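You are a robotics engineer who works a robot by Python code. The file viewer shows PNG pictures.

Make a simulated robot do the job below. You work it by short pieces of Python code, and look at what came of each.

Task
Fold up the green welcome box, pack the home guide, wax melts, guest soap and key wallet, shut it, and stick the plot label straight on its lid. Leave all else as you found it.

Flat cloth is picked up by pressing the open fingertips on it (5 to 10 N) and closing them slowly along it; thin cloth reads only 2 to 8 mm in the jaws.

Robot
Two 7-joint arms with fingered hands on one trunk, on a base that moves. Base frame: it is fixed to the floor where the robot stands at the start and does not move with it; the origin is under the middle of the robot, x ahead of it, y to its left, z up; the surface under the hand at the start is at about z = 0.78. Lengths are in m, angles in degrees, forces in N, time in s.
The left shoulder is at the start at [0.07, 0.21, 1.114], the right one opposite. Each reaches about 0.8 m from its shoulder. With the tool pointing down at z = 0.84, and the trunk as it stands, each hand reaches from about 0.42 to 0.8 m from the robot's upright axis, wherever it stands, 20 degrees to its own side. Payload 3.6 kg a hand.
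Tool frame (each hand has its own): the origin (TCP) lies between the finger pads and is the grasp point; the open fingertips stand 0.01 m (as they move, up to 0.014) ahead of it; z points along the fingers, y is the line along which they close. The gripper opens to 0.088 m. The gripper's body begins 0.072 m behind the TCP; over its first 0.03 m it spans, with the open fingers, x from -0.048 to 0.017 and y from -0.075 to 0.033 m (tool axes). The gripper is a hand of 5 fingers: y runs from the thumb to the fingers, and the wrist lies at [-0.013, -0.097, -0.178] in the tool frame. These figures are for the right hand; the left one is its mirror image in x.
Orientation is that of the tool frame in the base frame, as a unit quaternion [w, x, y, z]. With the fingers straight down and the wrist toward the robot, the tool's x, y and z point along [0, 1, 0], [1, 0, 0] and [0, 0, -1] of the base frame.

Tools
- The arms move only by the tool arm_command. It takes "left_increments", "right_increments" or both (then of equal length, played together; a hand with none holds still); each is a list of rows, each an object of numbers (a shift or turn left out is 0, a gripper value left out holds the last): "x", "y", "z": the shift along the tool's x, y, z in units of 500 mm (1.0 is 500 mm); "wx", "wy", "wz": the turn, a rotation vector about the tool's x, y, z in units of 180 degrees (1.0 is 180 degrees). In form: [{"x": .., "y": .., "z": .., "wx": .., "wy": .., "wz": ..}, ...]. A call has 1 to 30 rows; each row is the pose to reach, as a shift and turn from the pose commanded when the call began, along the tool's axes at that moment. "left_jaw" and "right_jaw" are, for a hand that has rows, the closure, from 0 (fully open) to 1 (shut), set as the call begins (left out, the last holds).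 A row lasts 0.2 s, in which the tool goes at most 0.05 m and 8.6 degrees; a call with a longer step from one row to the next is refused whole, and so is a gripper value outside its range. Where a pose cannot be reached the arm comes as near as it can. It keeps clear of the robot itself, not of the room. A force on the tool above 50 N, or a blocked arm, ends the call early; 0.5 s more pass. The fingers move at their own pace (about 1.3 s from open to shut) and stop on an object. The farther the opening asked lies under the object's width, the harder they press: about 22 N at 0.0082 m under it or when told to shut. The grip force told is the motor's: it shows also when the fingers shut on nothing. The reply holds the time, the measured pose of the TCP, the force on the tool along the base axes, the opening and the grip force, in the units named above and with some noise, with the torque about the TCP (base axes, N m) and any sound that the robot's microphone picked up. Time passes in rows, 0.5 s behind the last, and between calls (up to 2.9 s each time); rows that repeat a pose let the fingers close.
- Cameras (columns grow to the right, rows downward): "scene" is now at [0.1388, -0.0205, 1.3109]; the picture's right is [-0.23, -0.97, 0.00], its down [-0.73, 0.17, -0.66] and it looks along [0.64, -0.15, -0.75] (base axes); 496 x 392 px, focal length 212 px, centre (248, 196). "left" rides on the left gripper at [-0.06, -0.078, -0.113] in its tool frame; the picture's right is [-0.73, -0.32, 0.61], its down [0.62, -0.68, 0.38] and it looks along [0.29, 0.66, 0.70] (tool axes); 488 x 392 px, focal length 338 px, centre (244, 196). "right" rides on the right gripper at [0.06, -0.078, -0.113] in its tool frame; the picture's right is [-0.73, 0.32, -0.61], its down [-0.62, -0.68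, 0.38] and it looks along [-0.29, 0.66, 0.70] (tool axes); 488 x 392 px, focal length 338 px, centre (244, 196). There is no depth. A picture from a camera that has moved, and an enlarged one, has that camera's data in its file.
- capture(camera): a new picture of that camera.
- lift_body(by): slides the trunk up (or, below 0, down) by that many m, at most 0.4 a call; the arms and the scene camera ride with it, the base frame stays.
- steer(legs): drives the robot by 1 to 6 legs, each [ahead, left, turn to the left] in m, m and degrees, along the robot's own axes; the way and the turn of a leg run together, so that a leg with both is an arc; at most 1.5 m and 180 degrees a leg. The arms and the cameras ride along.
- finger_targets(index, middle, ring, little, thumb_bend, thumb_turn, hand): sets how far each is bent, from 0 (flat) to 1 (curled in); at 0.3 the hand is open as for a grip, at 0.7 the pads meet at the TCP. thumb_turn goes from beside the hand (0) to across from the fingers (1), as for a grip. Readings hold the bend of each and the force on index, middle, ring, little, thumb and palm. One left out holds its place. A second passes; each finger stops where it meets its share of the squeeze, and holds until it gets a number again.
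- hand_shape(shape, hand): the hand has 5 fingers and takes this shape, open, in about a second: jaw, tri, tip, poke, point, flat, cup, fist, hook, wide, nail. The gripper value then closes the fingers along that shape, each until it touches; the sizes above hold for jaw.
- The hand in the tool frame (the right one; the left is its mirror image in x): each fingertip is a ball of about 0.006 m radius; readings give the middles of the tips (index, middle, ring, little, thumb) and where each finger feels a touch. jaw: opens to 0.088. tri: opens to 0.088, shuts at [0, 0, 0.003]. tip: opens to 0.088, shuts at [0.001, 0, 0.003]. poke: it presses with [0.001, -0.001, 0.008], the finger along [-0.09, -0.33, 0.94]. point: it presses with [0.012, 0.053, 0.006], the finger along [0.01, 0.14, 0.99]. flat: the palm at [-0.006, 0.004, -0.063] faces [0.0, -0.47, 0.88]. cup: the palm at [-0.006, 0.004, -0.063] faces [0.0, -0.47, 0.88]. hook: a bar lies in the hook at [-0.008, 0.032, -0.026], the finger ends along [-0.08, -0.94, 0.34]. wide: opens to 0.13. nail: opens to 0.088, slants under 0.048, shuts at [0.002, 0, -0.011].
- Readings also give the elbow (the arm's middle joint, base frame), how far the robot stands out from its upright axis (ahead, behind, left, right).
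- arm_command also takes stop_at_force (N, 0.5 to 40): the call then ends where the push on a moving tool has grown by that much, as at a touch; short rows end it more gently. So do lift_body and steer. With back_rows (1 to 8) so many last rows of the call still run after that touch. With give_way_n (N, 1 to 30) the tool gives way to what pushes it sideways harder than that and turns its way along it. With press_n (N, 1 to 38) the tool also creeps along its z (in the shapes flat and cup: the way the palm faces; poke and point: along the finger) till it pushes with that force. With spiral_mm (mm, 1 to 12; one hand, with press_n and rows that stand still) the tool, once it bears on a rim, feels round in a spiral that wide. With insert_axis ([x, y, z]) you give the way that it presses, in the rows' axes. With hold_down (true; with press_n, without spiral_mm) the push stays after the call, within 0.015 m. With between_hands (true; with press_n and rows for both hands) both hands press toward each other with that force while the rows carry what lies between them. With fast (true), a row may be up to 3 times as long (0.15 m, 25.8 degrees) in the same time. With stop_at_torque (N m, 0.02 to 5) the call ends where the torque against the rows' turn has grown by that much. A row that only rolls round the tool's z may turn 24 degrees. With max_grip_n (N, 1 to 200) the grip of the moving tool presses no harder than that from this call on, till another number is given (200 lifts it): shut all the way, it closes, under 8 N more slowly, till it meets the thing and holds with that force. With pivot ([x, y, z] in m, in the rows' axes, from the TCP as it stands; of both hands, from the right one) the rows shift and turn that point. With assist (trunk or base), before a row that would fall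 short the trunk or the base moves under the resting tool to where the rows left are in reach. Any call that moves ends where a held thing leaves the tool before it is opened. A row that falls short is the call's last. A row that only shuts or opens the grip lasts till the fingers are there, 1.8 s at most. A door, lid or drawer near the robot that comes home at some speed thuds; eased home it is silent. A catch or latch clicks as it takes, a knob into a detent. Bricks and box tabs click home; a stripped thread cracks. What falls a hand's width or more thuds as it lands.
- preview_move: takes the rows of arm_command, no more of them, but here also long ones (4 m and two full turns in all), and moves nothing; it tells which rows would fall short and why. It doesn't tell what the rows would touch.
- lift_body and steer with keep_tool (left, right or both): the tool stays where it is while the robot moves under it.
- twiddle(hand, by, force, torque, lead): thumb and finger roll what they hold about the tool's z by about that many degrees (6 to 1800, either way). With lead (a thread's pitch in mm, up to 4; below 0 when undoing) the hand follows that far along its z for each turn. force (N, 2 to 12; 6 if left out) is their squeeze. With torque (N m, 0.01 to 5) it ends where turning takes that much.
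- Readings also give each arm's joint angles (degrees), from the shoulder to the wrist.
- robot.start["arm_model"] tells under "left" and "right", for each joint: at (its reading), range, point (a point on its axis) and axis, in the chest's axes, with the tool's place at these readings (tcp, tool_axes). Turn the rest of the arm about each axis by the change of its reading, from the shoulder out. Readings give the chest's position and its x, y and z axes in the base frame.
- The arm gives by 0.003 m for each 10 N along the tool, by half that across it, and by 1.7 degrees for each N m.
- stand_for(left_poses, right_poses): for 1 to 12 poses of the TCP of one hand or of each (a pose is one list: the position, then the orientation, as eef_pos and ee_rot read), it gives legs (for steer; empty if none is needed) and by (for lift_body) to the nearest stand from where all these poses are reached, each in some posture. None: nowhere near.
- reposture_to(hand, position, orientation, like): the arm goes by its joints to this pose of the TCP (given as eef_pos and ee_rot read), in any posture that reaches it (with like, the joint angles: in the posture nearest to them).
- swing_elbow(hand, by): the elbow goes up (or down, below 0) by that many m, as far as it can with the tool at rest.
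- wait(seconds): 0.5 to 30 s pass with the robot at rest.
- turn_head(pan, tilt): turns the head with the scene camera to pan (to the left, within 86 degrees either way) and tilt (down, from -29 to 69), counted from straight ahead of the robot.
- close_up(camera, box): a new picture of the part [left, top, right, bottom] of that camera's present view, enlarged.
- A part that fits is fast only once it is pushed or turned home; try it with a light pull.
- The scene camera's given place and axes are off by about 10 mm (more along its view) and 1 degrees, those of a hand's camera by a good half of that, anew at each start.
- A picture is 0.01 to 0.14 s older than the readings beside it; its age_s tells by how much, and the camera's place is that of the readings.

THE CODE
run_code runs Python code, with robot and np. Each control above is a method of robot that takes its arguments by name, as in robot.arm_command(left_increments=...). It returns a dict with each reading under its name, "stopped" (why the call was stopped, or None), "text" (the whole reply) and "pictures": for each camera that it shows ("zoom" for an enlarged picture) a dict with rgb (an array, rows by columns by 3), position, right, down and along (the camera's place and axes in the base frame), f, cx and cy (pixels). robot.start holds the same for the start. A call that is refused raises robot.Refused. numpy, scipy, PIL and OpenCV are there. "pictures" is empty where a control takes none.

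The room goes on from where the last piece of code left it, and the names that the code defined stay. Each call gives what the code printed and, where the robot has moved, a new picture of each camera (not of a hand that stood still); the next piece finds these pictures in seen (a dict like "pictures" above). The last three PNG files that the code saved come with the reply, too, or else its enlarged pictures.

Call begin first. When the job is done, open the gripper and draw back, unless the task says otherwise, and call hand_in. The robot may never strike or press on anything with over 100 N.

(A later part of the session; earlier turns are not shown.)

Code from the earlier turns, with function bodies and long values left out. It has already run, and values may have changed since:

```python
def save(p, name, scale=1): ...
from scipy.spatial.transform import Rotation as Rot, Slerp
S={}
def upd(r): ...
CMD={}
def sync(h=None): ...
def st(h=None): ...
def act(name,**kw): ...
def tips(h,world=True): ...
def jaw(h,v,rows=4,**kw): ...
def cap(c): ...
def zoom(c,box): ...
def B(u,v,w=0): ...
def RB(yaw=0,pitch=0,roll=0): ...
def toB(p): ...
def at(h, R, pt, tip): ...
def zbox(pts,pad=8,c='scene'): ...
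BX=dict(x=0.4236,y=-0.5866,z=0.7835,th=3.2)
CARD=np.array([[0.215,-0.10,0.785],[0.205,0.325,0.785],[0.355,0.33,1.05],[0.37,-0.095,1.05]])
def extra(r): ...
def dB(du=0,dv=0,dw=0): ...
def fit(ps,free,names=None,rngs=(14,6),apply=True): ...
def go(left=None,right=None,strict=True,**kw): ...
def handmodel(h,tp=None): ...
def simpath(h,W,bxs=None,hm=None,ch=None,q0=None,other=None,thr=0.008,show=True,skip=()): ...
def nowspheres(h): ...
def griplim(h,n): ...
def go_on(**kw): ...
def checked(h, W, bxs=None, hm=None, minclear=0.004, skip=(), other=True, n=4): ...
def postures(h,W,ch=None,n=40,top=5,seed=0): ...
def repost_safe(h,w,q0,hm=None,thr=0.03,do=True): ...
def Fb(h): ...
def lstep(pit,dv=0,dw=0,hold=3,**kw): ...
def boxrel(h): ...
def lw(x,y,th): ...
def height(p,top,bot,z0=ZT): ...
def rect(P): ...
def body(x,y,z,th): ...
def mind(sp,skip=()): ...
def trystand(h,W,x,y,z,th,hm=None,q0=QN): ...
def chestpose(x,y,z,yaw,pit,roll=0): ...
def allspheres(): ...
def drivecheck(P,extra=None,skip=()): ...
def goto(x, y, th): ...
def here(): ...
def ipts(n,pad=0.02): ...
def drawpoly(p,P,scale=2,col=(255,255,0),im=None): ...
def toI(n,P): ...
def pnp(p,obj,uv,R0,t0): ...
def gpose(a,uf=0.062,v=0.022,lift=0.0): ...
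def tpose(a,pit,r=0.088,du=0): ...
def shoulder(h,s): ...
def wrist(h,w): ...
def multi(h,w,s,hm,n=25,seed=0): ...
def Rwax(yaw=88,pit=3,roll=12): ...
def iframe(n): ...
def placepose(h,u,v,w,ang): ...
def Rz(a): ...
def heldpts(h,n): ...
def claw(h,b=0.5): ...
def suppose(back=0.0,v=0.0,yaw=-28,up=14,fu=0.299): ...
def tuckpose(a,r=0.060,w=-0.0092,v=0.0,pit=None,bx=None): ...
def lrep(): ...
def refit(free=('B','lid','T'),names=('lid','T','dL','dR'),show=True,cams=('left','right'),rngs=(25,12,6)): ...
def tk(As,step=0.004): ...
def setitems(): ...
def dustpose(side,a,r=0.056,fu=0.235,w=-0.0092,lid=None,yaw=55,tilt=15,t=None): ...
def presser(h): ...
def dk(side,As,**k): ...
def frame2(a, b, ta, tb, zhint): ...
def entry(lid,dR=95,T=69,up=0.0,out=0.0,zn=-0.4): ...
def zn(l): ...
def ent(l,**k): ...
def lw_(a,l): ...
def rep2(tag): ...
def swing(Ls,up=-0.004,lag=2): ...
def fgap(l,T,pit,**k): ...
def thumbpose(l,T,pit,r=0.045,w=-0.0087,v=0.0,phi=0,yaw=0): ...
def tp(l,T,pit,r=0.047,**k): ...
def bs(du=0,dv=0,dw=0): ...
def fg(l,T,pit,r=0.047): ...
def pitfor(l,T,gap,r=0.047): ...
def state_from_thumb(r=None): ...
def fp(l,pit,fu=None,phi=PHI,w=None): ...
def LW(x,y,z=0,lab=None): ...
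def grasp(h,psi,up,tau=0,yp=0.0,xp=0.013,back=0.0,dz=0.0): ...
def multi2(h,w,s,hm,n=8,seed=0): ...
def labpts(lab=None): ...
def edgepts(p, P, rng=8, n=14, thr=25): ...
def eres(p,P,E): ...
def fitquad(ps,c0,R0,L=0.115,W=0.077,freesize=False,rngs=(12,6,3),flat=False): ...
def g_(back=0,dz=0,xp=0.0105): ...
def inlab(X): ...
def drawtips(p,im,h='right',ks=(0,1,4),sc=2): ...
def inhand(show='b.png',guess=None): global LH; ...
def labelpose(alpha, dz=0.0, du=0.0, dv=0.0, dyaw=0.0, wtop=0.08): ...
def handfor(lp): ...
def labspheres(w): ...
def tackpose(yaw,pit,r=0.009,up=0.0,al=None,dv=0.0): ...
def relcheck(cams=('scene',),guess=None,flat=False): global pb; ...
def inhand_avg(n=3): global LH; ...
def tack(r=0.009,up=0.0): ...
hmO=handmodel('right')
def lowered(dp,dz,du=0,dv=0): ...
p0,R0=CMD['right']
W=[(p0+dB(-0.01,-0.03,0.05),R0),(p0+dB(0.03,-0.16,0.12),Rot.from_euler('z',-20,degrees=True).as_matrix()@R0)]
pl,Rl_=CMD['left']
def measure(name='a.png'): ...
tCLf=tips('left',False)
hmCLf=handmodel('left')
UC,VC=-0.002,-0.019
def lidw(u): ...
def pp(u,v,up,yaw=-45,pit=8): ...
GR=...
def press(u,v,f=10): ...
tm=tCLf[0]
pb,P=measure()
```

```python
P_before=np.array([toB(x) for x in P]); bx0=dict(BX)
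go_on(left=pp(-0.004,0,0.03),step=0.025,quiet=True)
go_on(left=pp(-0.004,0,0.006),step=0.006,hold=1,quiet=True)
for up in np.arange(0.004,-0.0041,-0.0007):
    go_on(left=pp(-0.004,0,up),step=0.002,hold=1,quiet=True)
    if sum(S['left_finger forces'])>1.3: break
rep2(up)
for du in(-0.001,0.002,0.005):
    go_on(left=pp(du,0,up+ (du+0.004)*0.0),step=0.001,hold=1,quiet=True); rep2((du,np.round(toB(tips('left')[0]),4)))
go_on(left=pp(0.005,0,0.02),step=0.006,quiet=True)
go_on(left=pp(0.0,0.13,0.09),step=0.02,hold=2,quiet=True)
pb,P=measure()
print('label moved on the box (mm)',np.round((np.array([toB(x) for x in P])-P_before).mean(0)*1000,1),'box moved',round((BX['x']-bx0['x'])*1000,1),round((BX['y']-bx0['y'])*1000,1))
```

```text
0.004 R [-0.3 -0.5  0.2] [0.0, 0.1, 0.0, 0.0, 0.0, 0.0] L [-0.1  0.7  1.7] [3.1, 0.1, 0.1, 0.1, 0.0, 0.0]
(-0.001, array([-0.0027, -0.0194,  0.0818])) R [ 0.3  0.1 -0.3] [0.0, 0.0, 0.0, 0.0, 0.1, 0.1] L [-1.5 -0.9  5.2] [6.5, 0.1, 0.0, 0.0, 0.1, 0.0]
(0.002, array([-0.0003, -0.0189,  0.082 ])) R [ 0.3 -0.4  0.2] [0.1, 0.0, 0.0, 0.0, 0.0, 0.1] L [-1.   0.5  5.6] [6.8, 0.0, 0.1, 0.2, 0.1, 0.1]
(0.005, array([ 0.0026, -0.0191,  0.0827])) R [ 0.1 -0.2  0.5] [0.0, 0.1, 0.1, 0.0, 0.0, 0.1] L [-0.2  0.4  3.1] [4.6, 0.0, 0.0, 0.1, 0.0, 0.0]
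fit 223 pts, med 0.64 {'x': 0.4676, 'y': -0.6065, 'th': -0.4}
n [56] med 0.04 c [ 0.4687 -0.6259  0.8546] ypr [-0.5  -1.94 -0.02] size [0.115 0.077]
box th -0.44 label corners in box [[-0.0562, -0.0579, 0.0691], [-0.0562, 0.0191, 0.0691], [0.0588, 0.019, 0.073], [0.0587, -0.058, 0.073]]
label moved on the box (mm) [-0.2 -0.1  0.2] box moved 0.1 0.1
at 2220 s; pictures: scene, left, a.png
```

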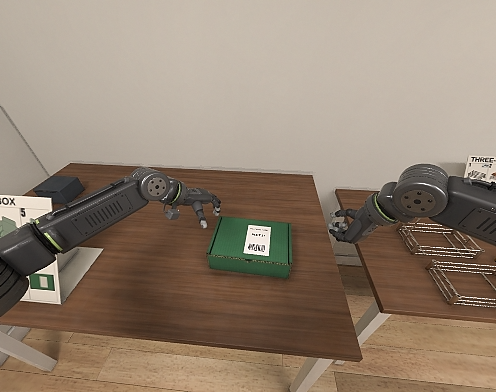

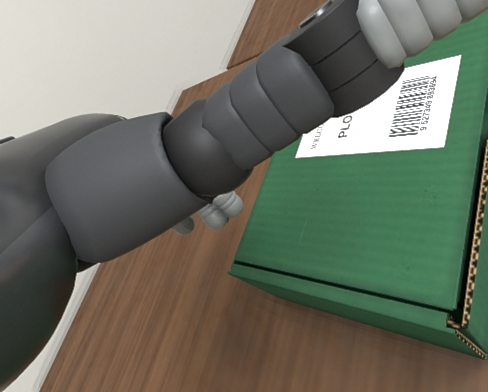

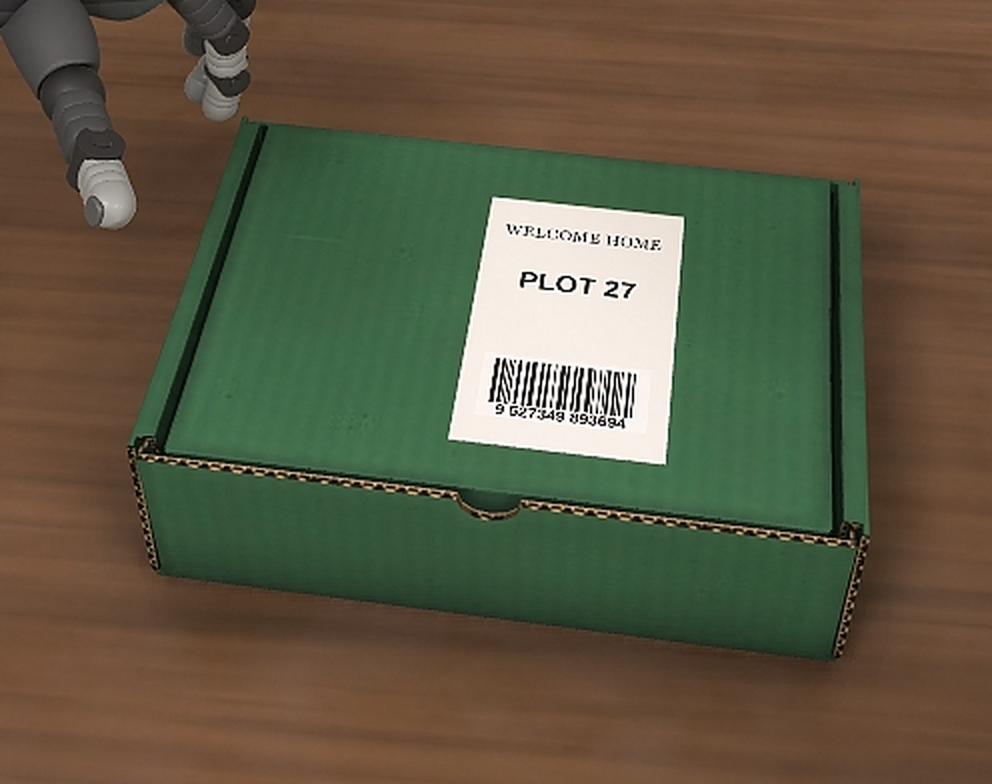

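```python
P_before=np.array([toB(x) for x in P]); bx0=dict(BX)
def pq(u,up): return pp(u,0,up,yaw=-30,pit=42)
simpath('left',[pq(0,0.04),pq(0,0)],hm=hmCLf,other=nowspheres('right'),thr=0.015)
checked('left',[pq(-0.004,0.05)],hm=hmCLf,minclear=0.012)
go_on(left=pq(-0.004,0.05),step=0.025,quiet=True)
go_on(left=pq(-0.004,0.008),step=0.008,hold=2,quiet=True)
for up in np.arange(0.005,-0.0051,-0.0007):
    go_on(left=pq(-0.004,up),step=0.002,hold=1,quiet=True)
    if sum(S['left_finger forces'])>1.5: break
rep2(up)
for du in(-0.001,0.002,0.005):
    go_on(left=pq(du,up),step=0.001,hold=3,quiet=True); rep2((du,np.round(toB(tips('left')[0]),4)))
go_on(left=pq(0.005,0.02),step=0.006,quiet=True)
go_on(left=pp(0.0,0.14,0.09,yaw=-40,pit=25),step=0.02,hold=2,quiet=True)
pb,P=measure()
print('label moved on the box (mm)',np.round((np.array([toB(x) for x in P])-P_before).mean(0)*1000,1),'box moved',round((BX['x']-bx0['x'])*1000,1),round((BX['y']-bx0['y'])*1000,1))
```

```text
0 [ 34  22 -54  94  14 -20  27] e=0 
1 [ 31  20 -54  87  11 -14  26] e=0 F/thumb0:15 lid/index2:4 lid/indextip:-2 lid/middle2:5 lid/middletip:-2 lid/ring2:12 lid/ringtip:6
0.0021999999999999997 R [0.3 0.1 0.3] [0.0, 0.0, 0.1, 0.1, 0.0, 0.0] L [ 1.2 -1.6  3.8] [4.5, 0.1, 0.0, 0.1, 0.0, 0.1]
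(-0.001, array([-0.005 , -0.0194,  0.0805])) R [-1.   0.2 -0.2] [0.0, 0.1, 0.0, 0.0, 0.0, 0.1] L [-1.9  1.5  4.4] [4.9, 0.0, 0.1, 0.1, 0.1, 0.0]
(0.002, array([-0.0025, -0.0188,  0.0799])) R [-0.8 -0.1 -0.1] [0.0, 0.0, 0.0, 0.0, 0.0, 0.0] L [-0.9  0.8  6.2] [7.8, 0.0, 0.0, 0.0, 0.0, 0.0]
(0.005, array([ 0.001 , -0.0189,  0.0792])) R [-0.4  0.6 -0.3] [0.1, 0.0, 0.1, 0.1, 0.1, 0.0] L [-1.9 -0.4  3.1] [2.6, 2.8, 0.0, 0.0, 0.0, 0.1]
fit 222 pts, med 0.63 {'x': 0.4676, 'y': -0.6063, 'th': -0.5}
n [56] med 0.05 c [ 0.4687 -0.6259  0.8545] ypr [-0.49 -1.93 -0.13] size [0.115 0.077]
box th -0.45 label corners in box [[-0.0562, -0.058, 0.0691], [-0.0562, 0.019, 0.0689], [0.0588, 0.0189, 0.0728], [0.0587, -0.0581, 0.073]]
label moved on the box (mm) [ 0.  -0.2 -0.1] box moved -0.0 0.2
at 2238 s; pictures: scene, left, a.png
```

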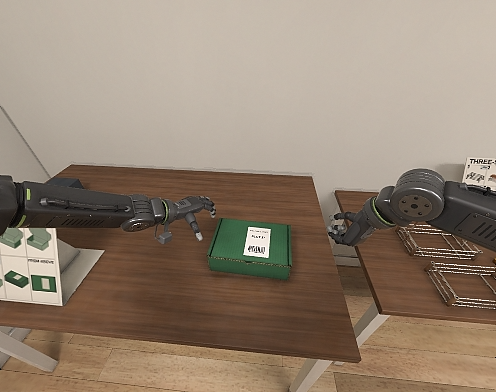

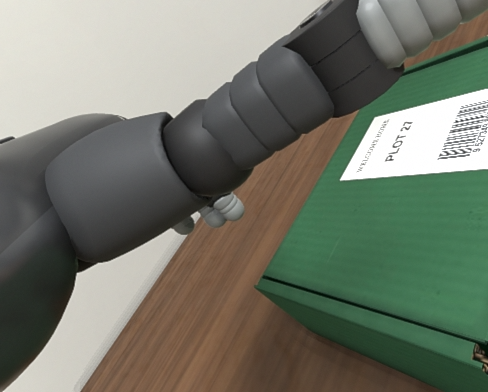

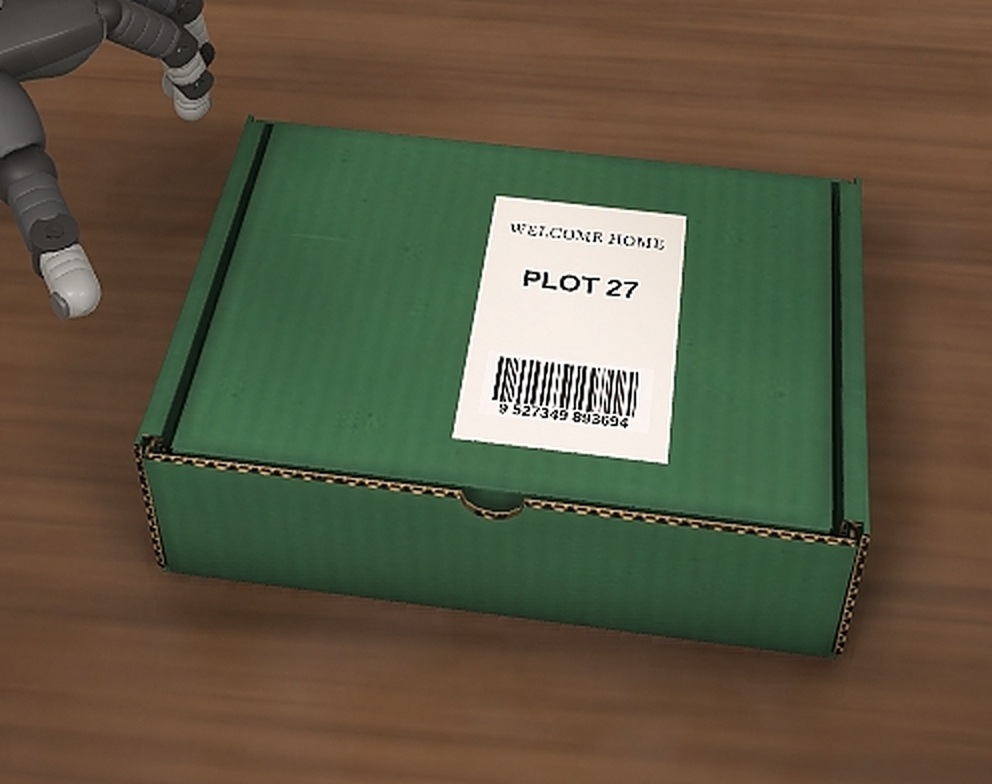

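```python
pl,Rl_=CMD['left']; pr,Rr=CMD['right']
wl=(pl+[-0.06,0.06,0.12],Rl_); wr=(pr+[0.0,-0.02,0.06],Rr)
checked('left',[wl],minclear=0.02); checked('right',[wr],minclear=0.02)
go_on(left=wl,right=wr,step=0.03)
for h in('left','right'):
    griplim(h,200); act('hand_shape',shape='jaw',hand=h); jaw(h,0.0,rows=6)
act('lift_body',by=0.08)
z=here()[2]
m=drivecheck([(-0.25,-0.60,z,12)])
if m>45: goto(-0.25,-0.60,12)
act('turn_head',pan=0,tilt=36); act('wait',seconds=20)
st()
p=cap('scene'); save(p['rgb'],'s.png',2)
pb,P=measure()
D=[np.array([0.668,0.283,0.851])+Rot.from_euler('z',2.5,degrees=True).apply([a*0.052,b*0.061,0]) for a,b in((-1,-1),(-1,1),(1,1),(1,-1))]
im=drawpoly(p,np.array(D)); im=drawpoly(p,CARD,im=im); save(im,'s.png',1)
save(robot.start['pictures']['scene']['rgb'],'b.png',2)
```

```text
left: p=[ 0.3911 -0.4069  1.0617] dcmd=[ 1.1549 -3.5695 -4.4497]mm/1.1deg F=[-0.1, 0.1, 0.1] ff=[0.0, 0.0, 0.0, 0.0, 0.1, 0.0] gap=0.118 q=[132.2, 49.2, -147.9, 104.6, 11.2, 14.2, 93.2]
right: p=[ 0.4125 -0.831   1.0797] dcmd=[-0.2  2.1  0.4]mm/0.1deg F=[0.0, -0.6, 0.2] ff=[0.0, 0.1, 0.0, 0.0, 0.1, 0.0] gap=0.0125 q=[86.2, 75.5, -73.8, 120.2, 94.5, -72.7, -153.8]
[-0.25   -0.6     1.2665 12.    ] (150, '') (90.0, 'legR/base:90')
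at [-0.2483 -0.5993  1.2668] 11.6
left: p=[ 0.2678 -0.3253  1.1422] dcmd=[ 0.1  0.7 -0.1]mm/0.3deg F=[-0.5, 0.5, 0.7] ff=[0.0, 0.0, 0.0, 0.1, 0.0, 0.0] gap=0.0869 q=[131.5, 50.0, -146.6, 104.6, 6.8, 14.0, 97.1]
right: p=[ 0.2885 -0.7514  1.1598] dcmd=[-1.9 -1.5  0. ]mm/0.0deg F=[-0.3, -0.9, -0.1] ff=[0.0, 0.1, 0.0, 0.0, 0.1, 0.0] gap=0.0858 q=[86.6, 75.6, -74.4, 120.3, 94.5, -72.4, -153.8]
fit 225 pts, med 0.63 {'x': 0.4672, 'y': -0.6053, 'th': -0.4}
n [56] med 0.03 c [ 0.47   -0.6267  0.8533] ypr [-0.45 -1.85 -0.  ] size [0.115 0.077]
box th -0.42 label corners in box [[-0.0545, -0.0598, 0.068], [-0.0544, 0.0172, 0.068], [0.0605, 0.0171, 0.0717], [0.0605, -0.0599, 0.0717]]
at 2269 s; pictures: scene, right, left, a.png, s.png, b.png
```

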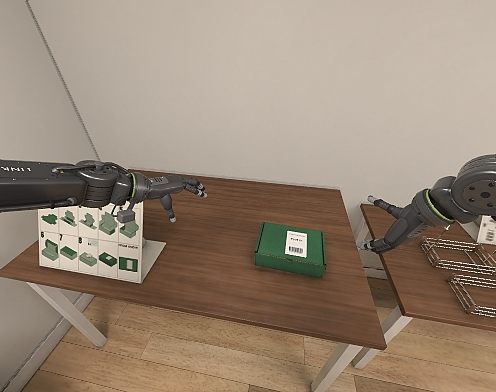

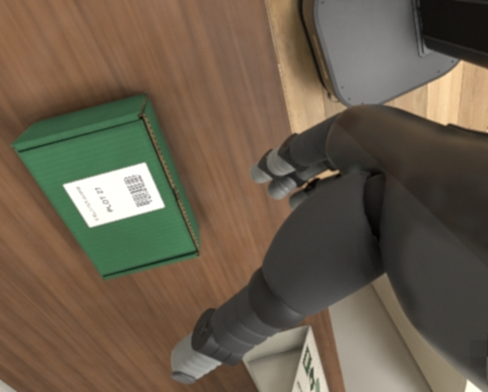

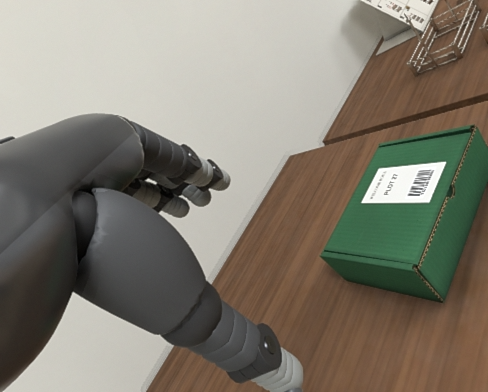

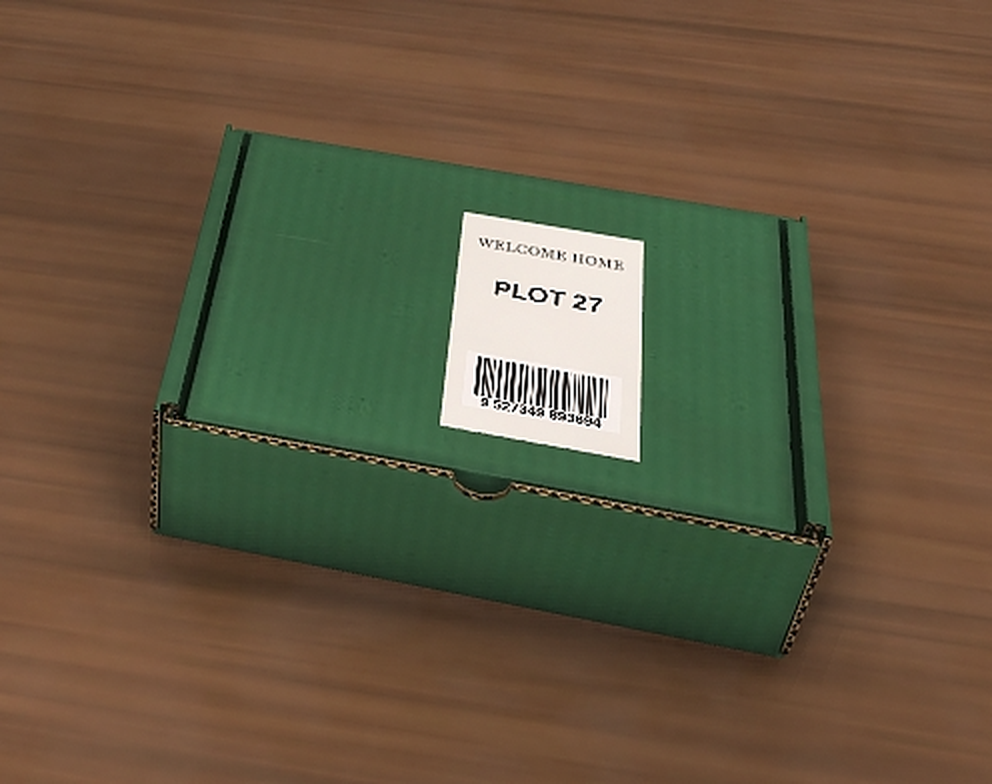

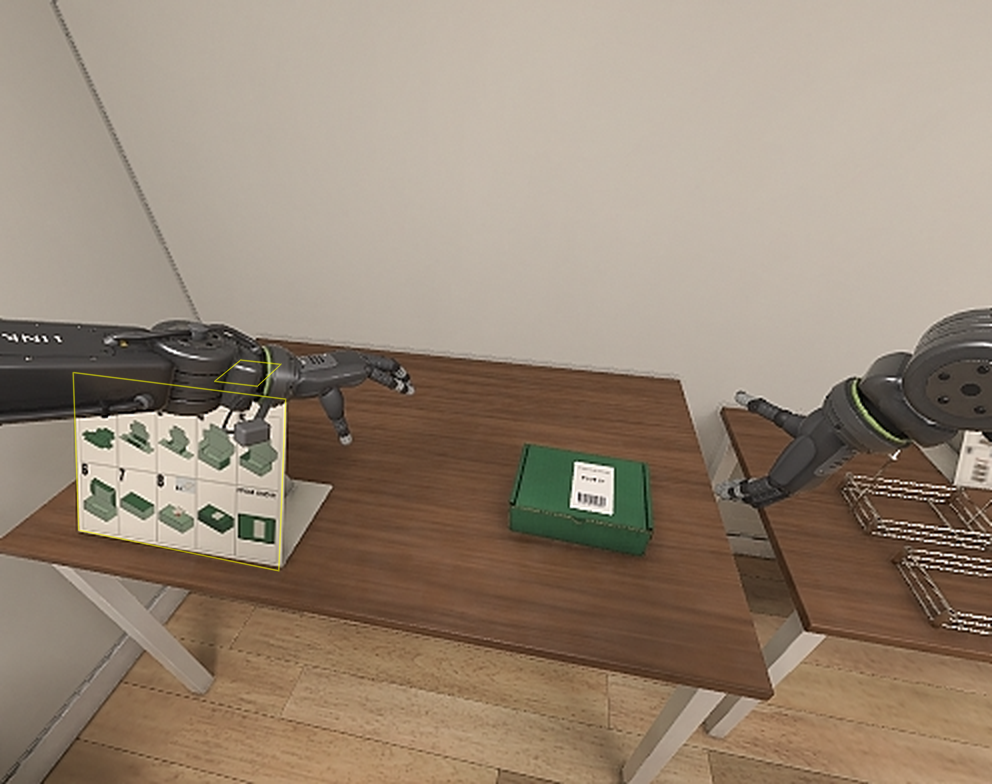

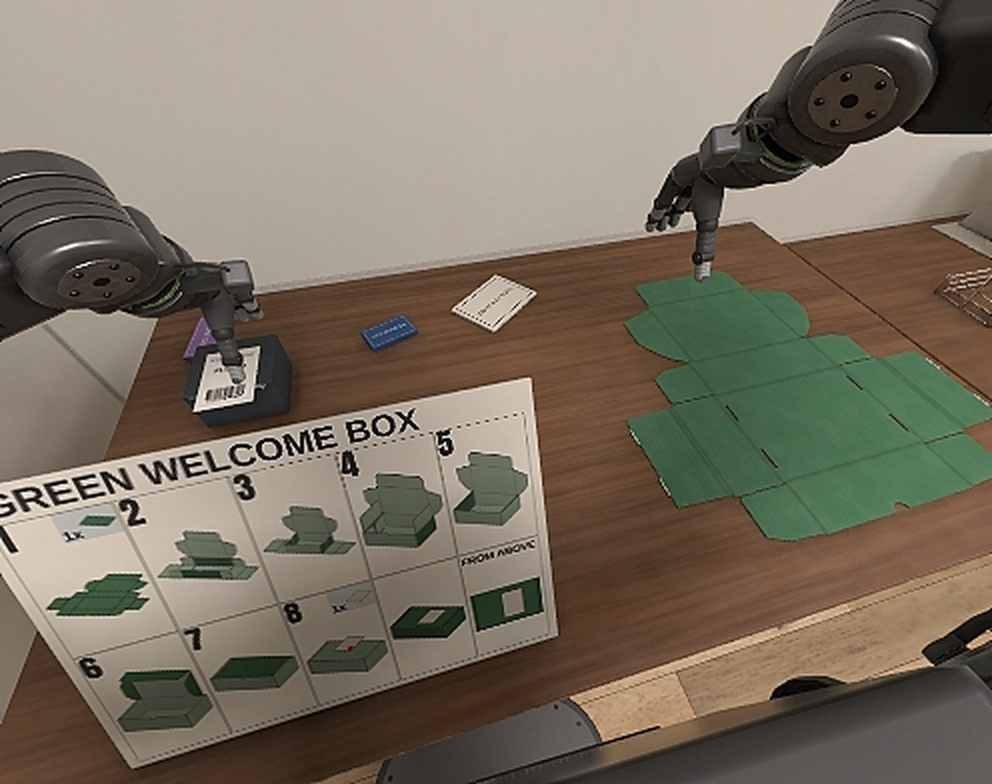

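Request:
hand_in()

```text
Handed in.
```

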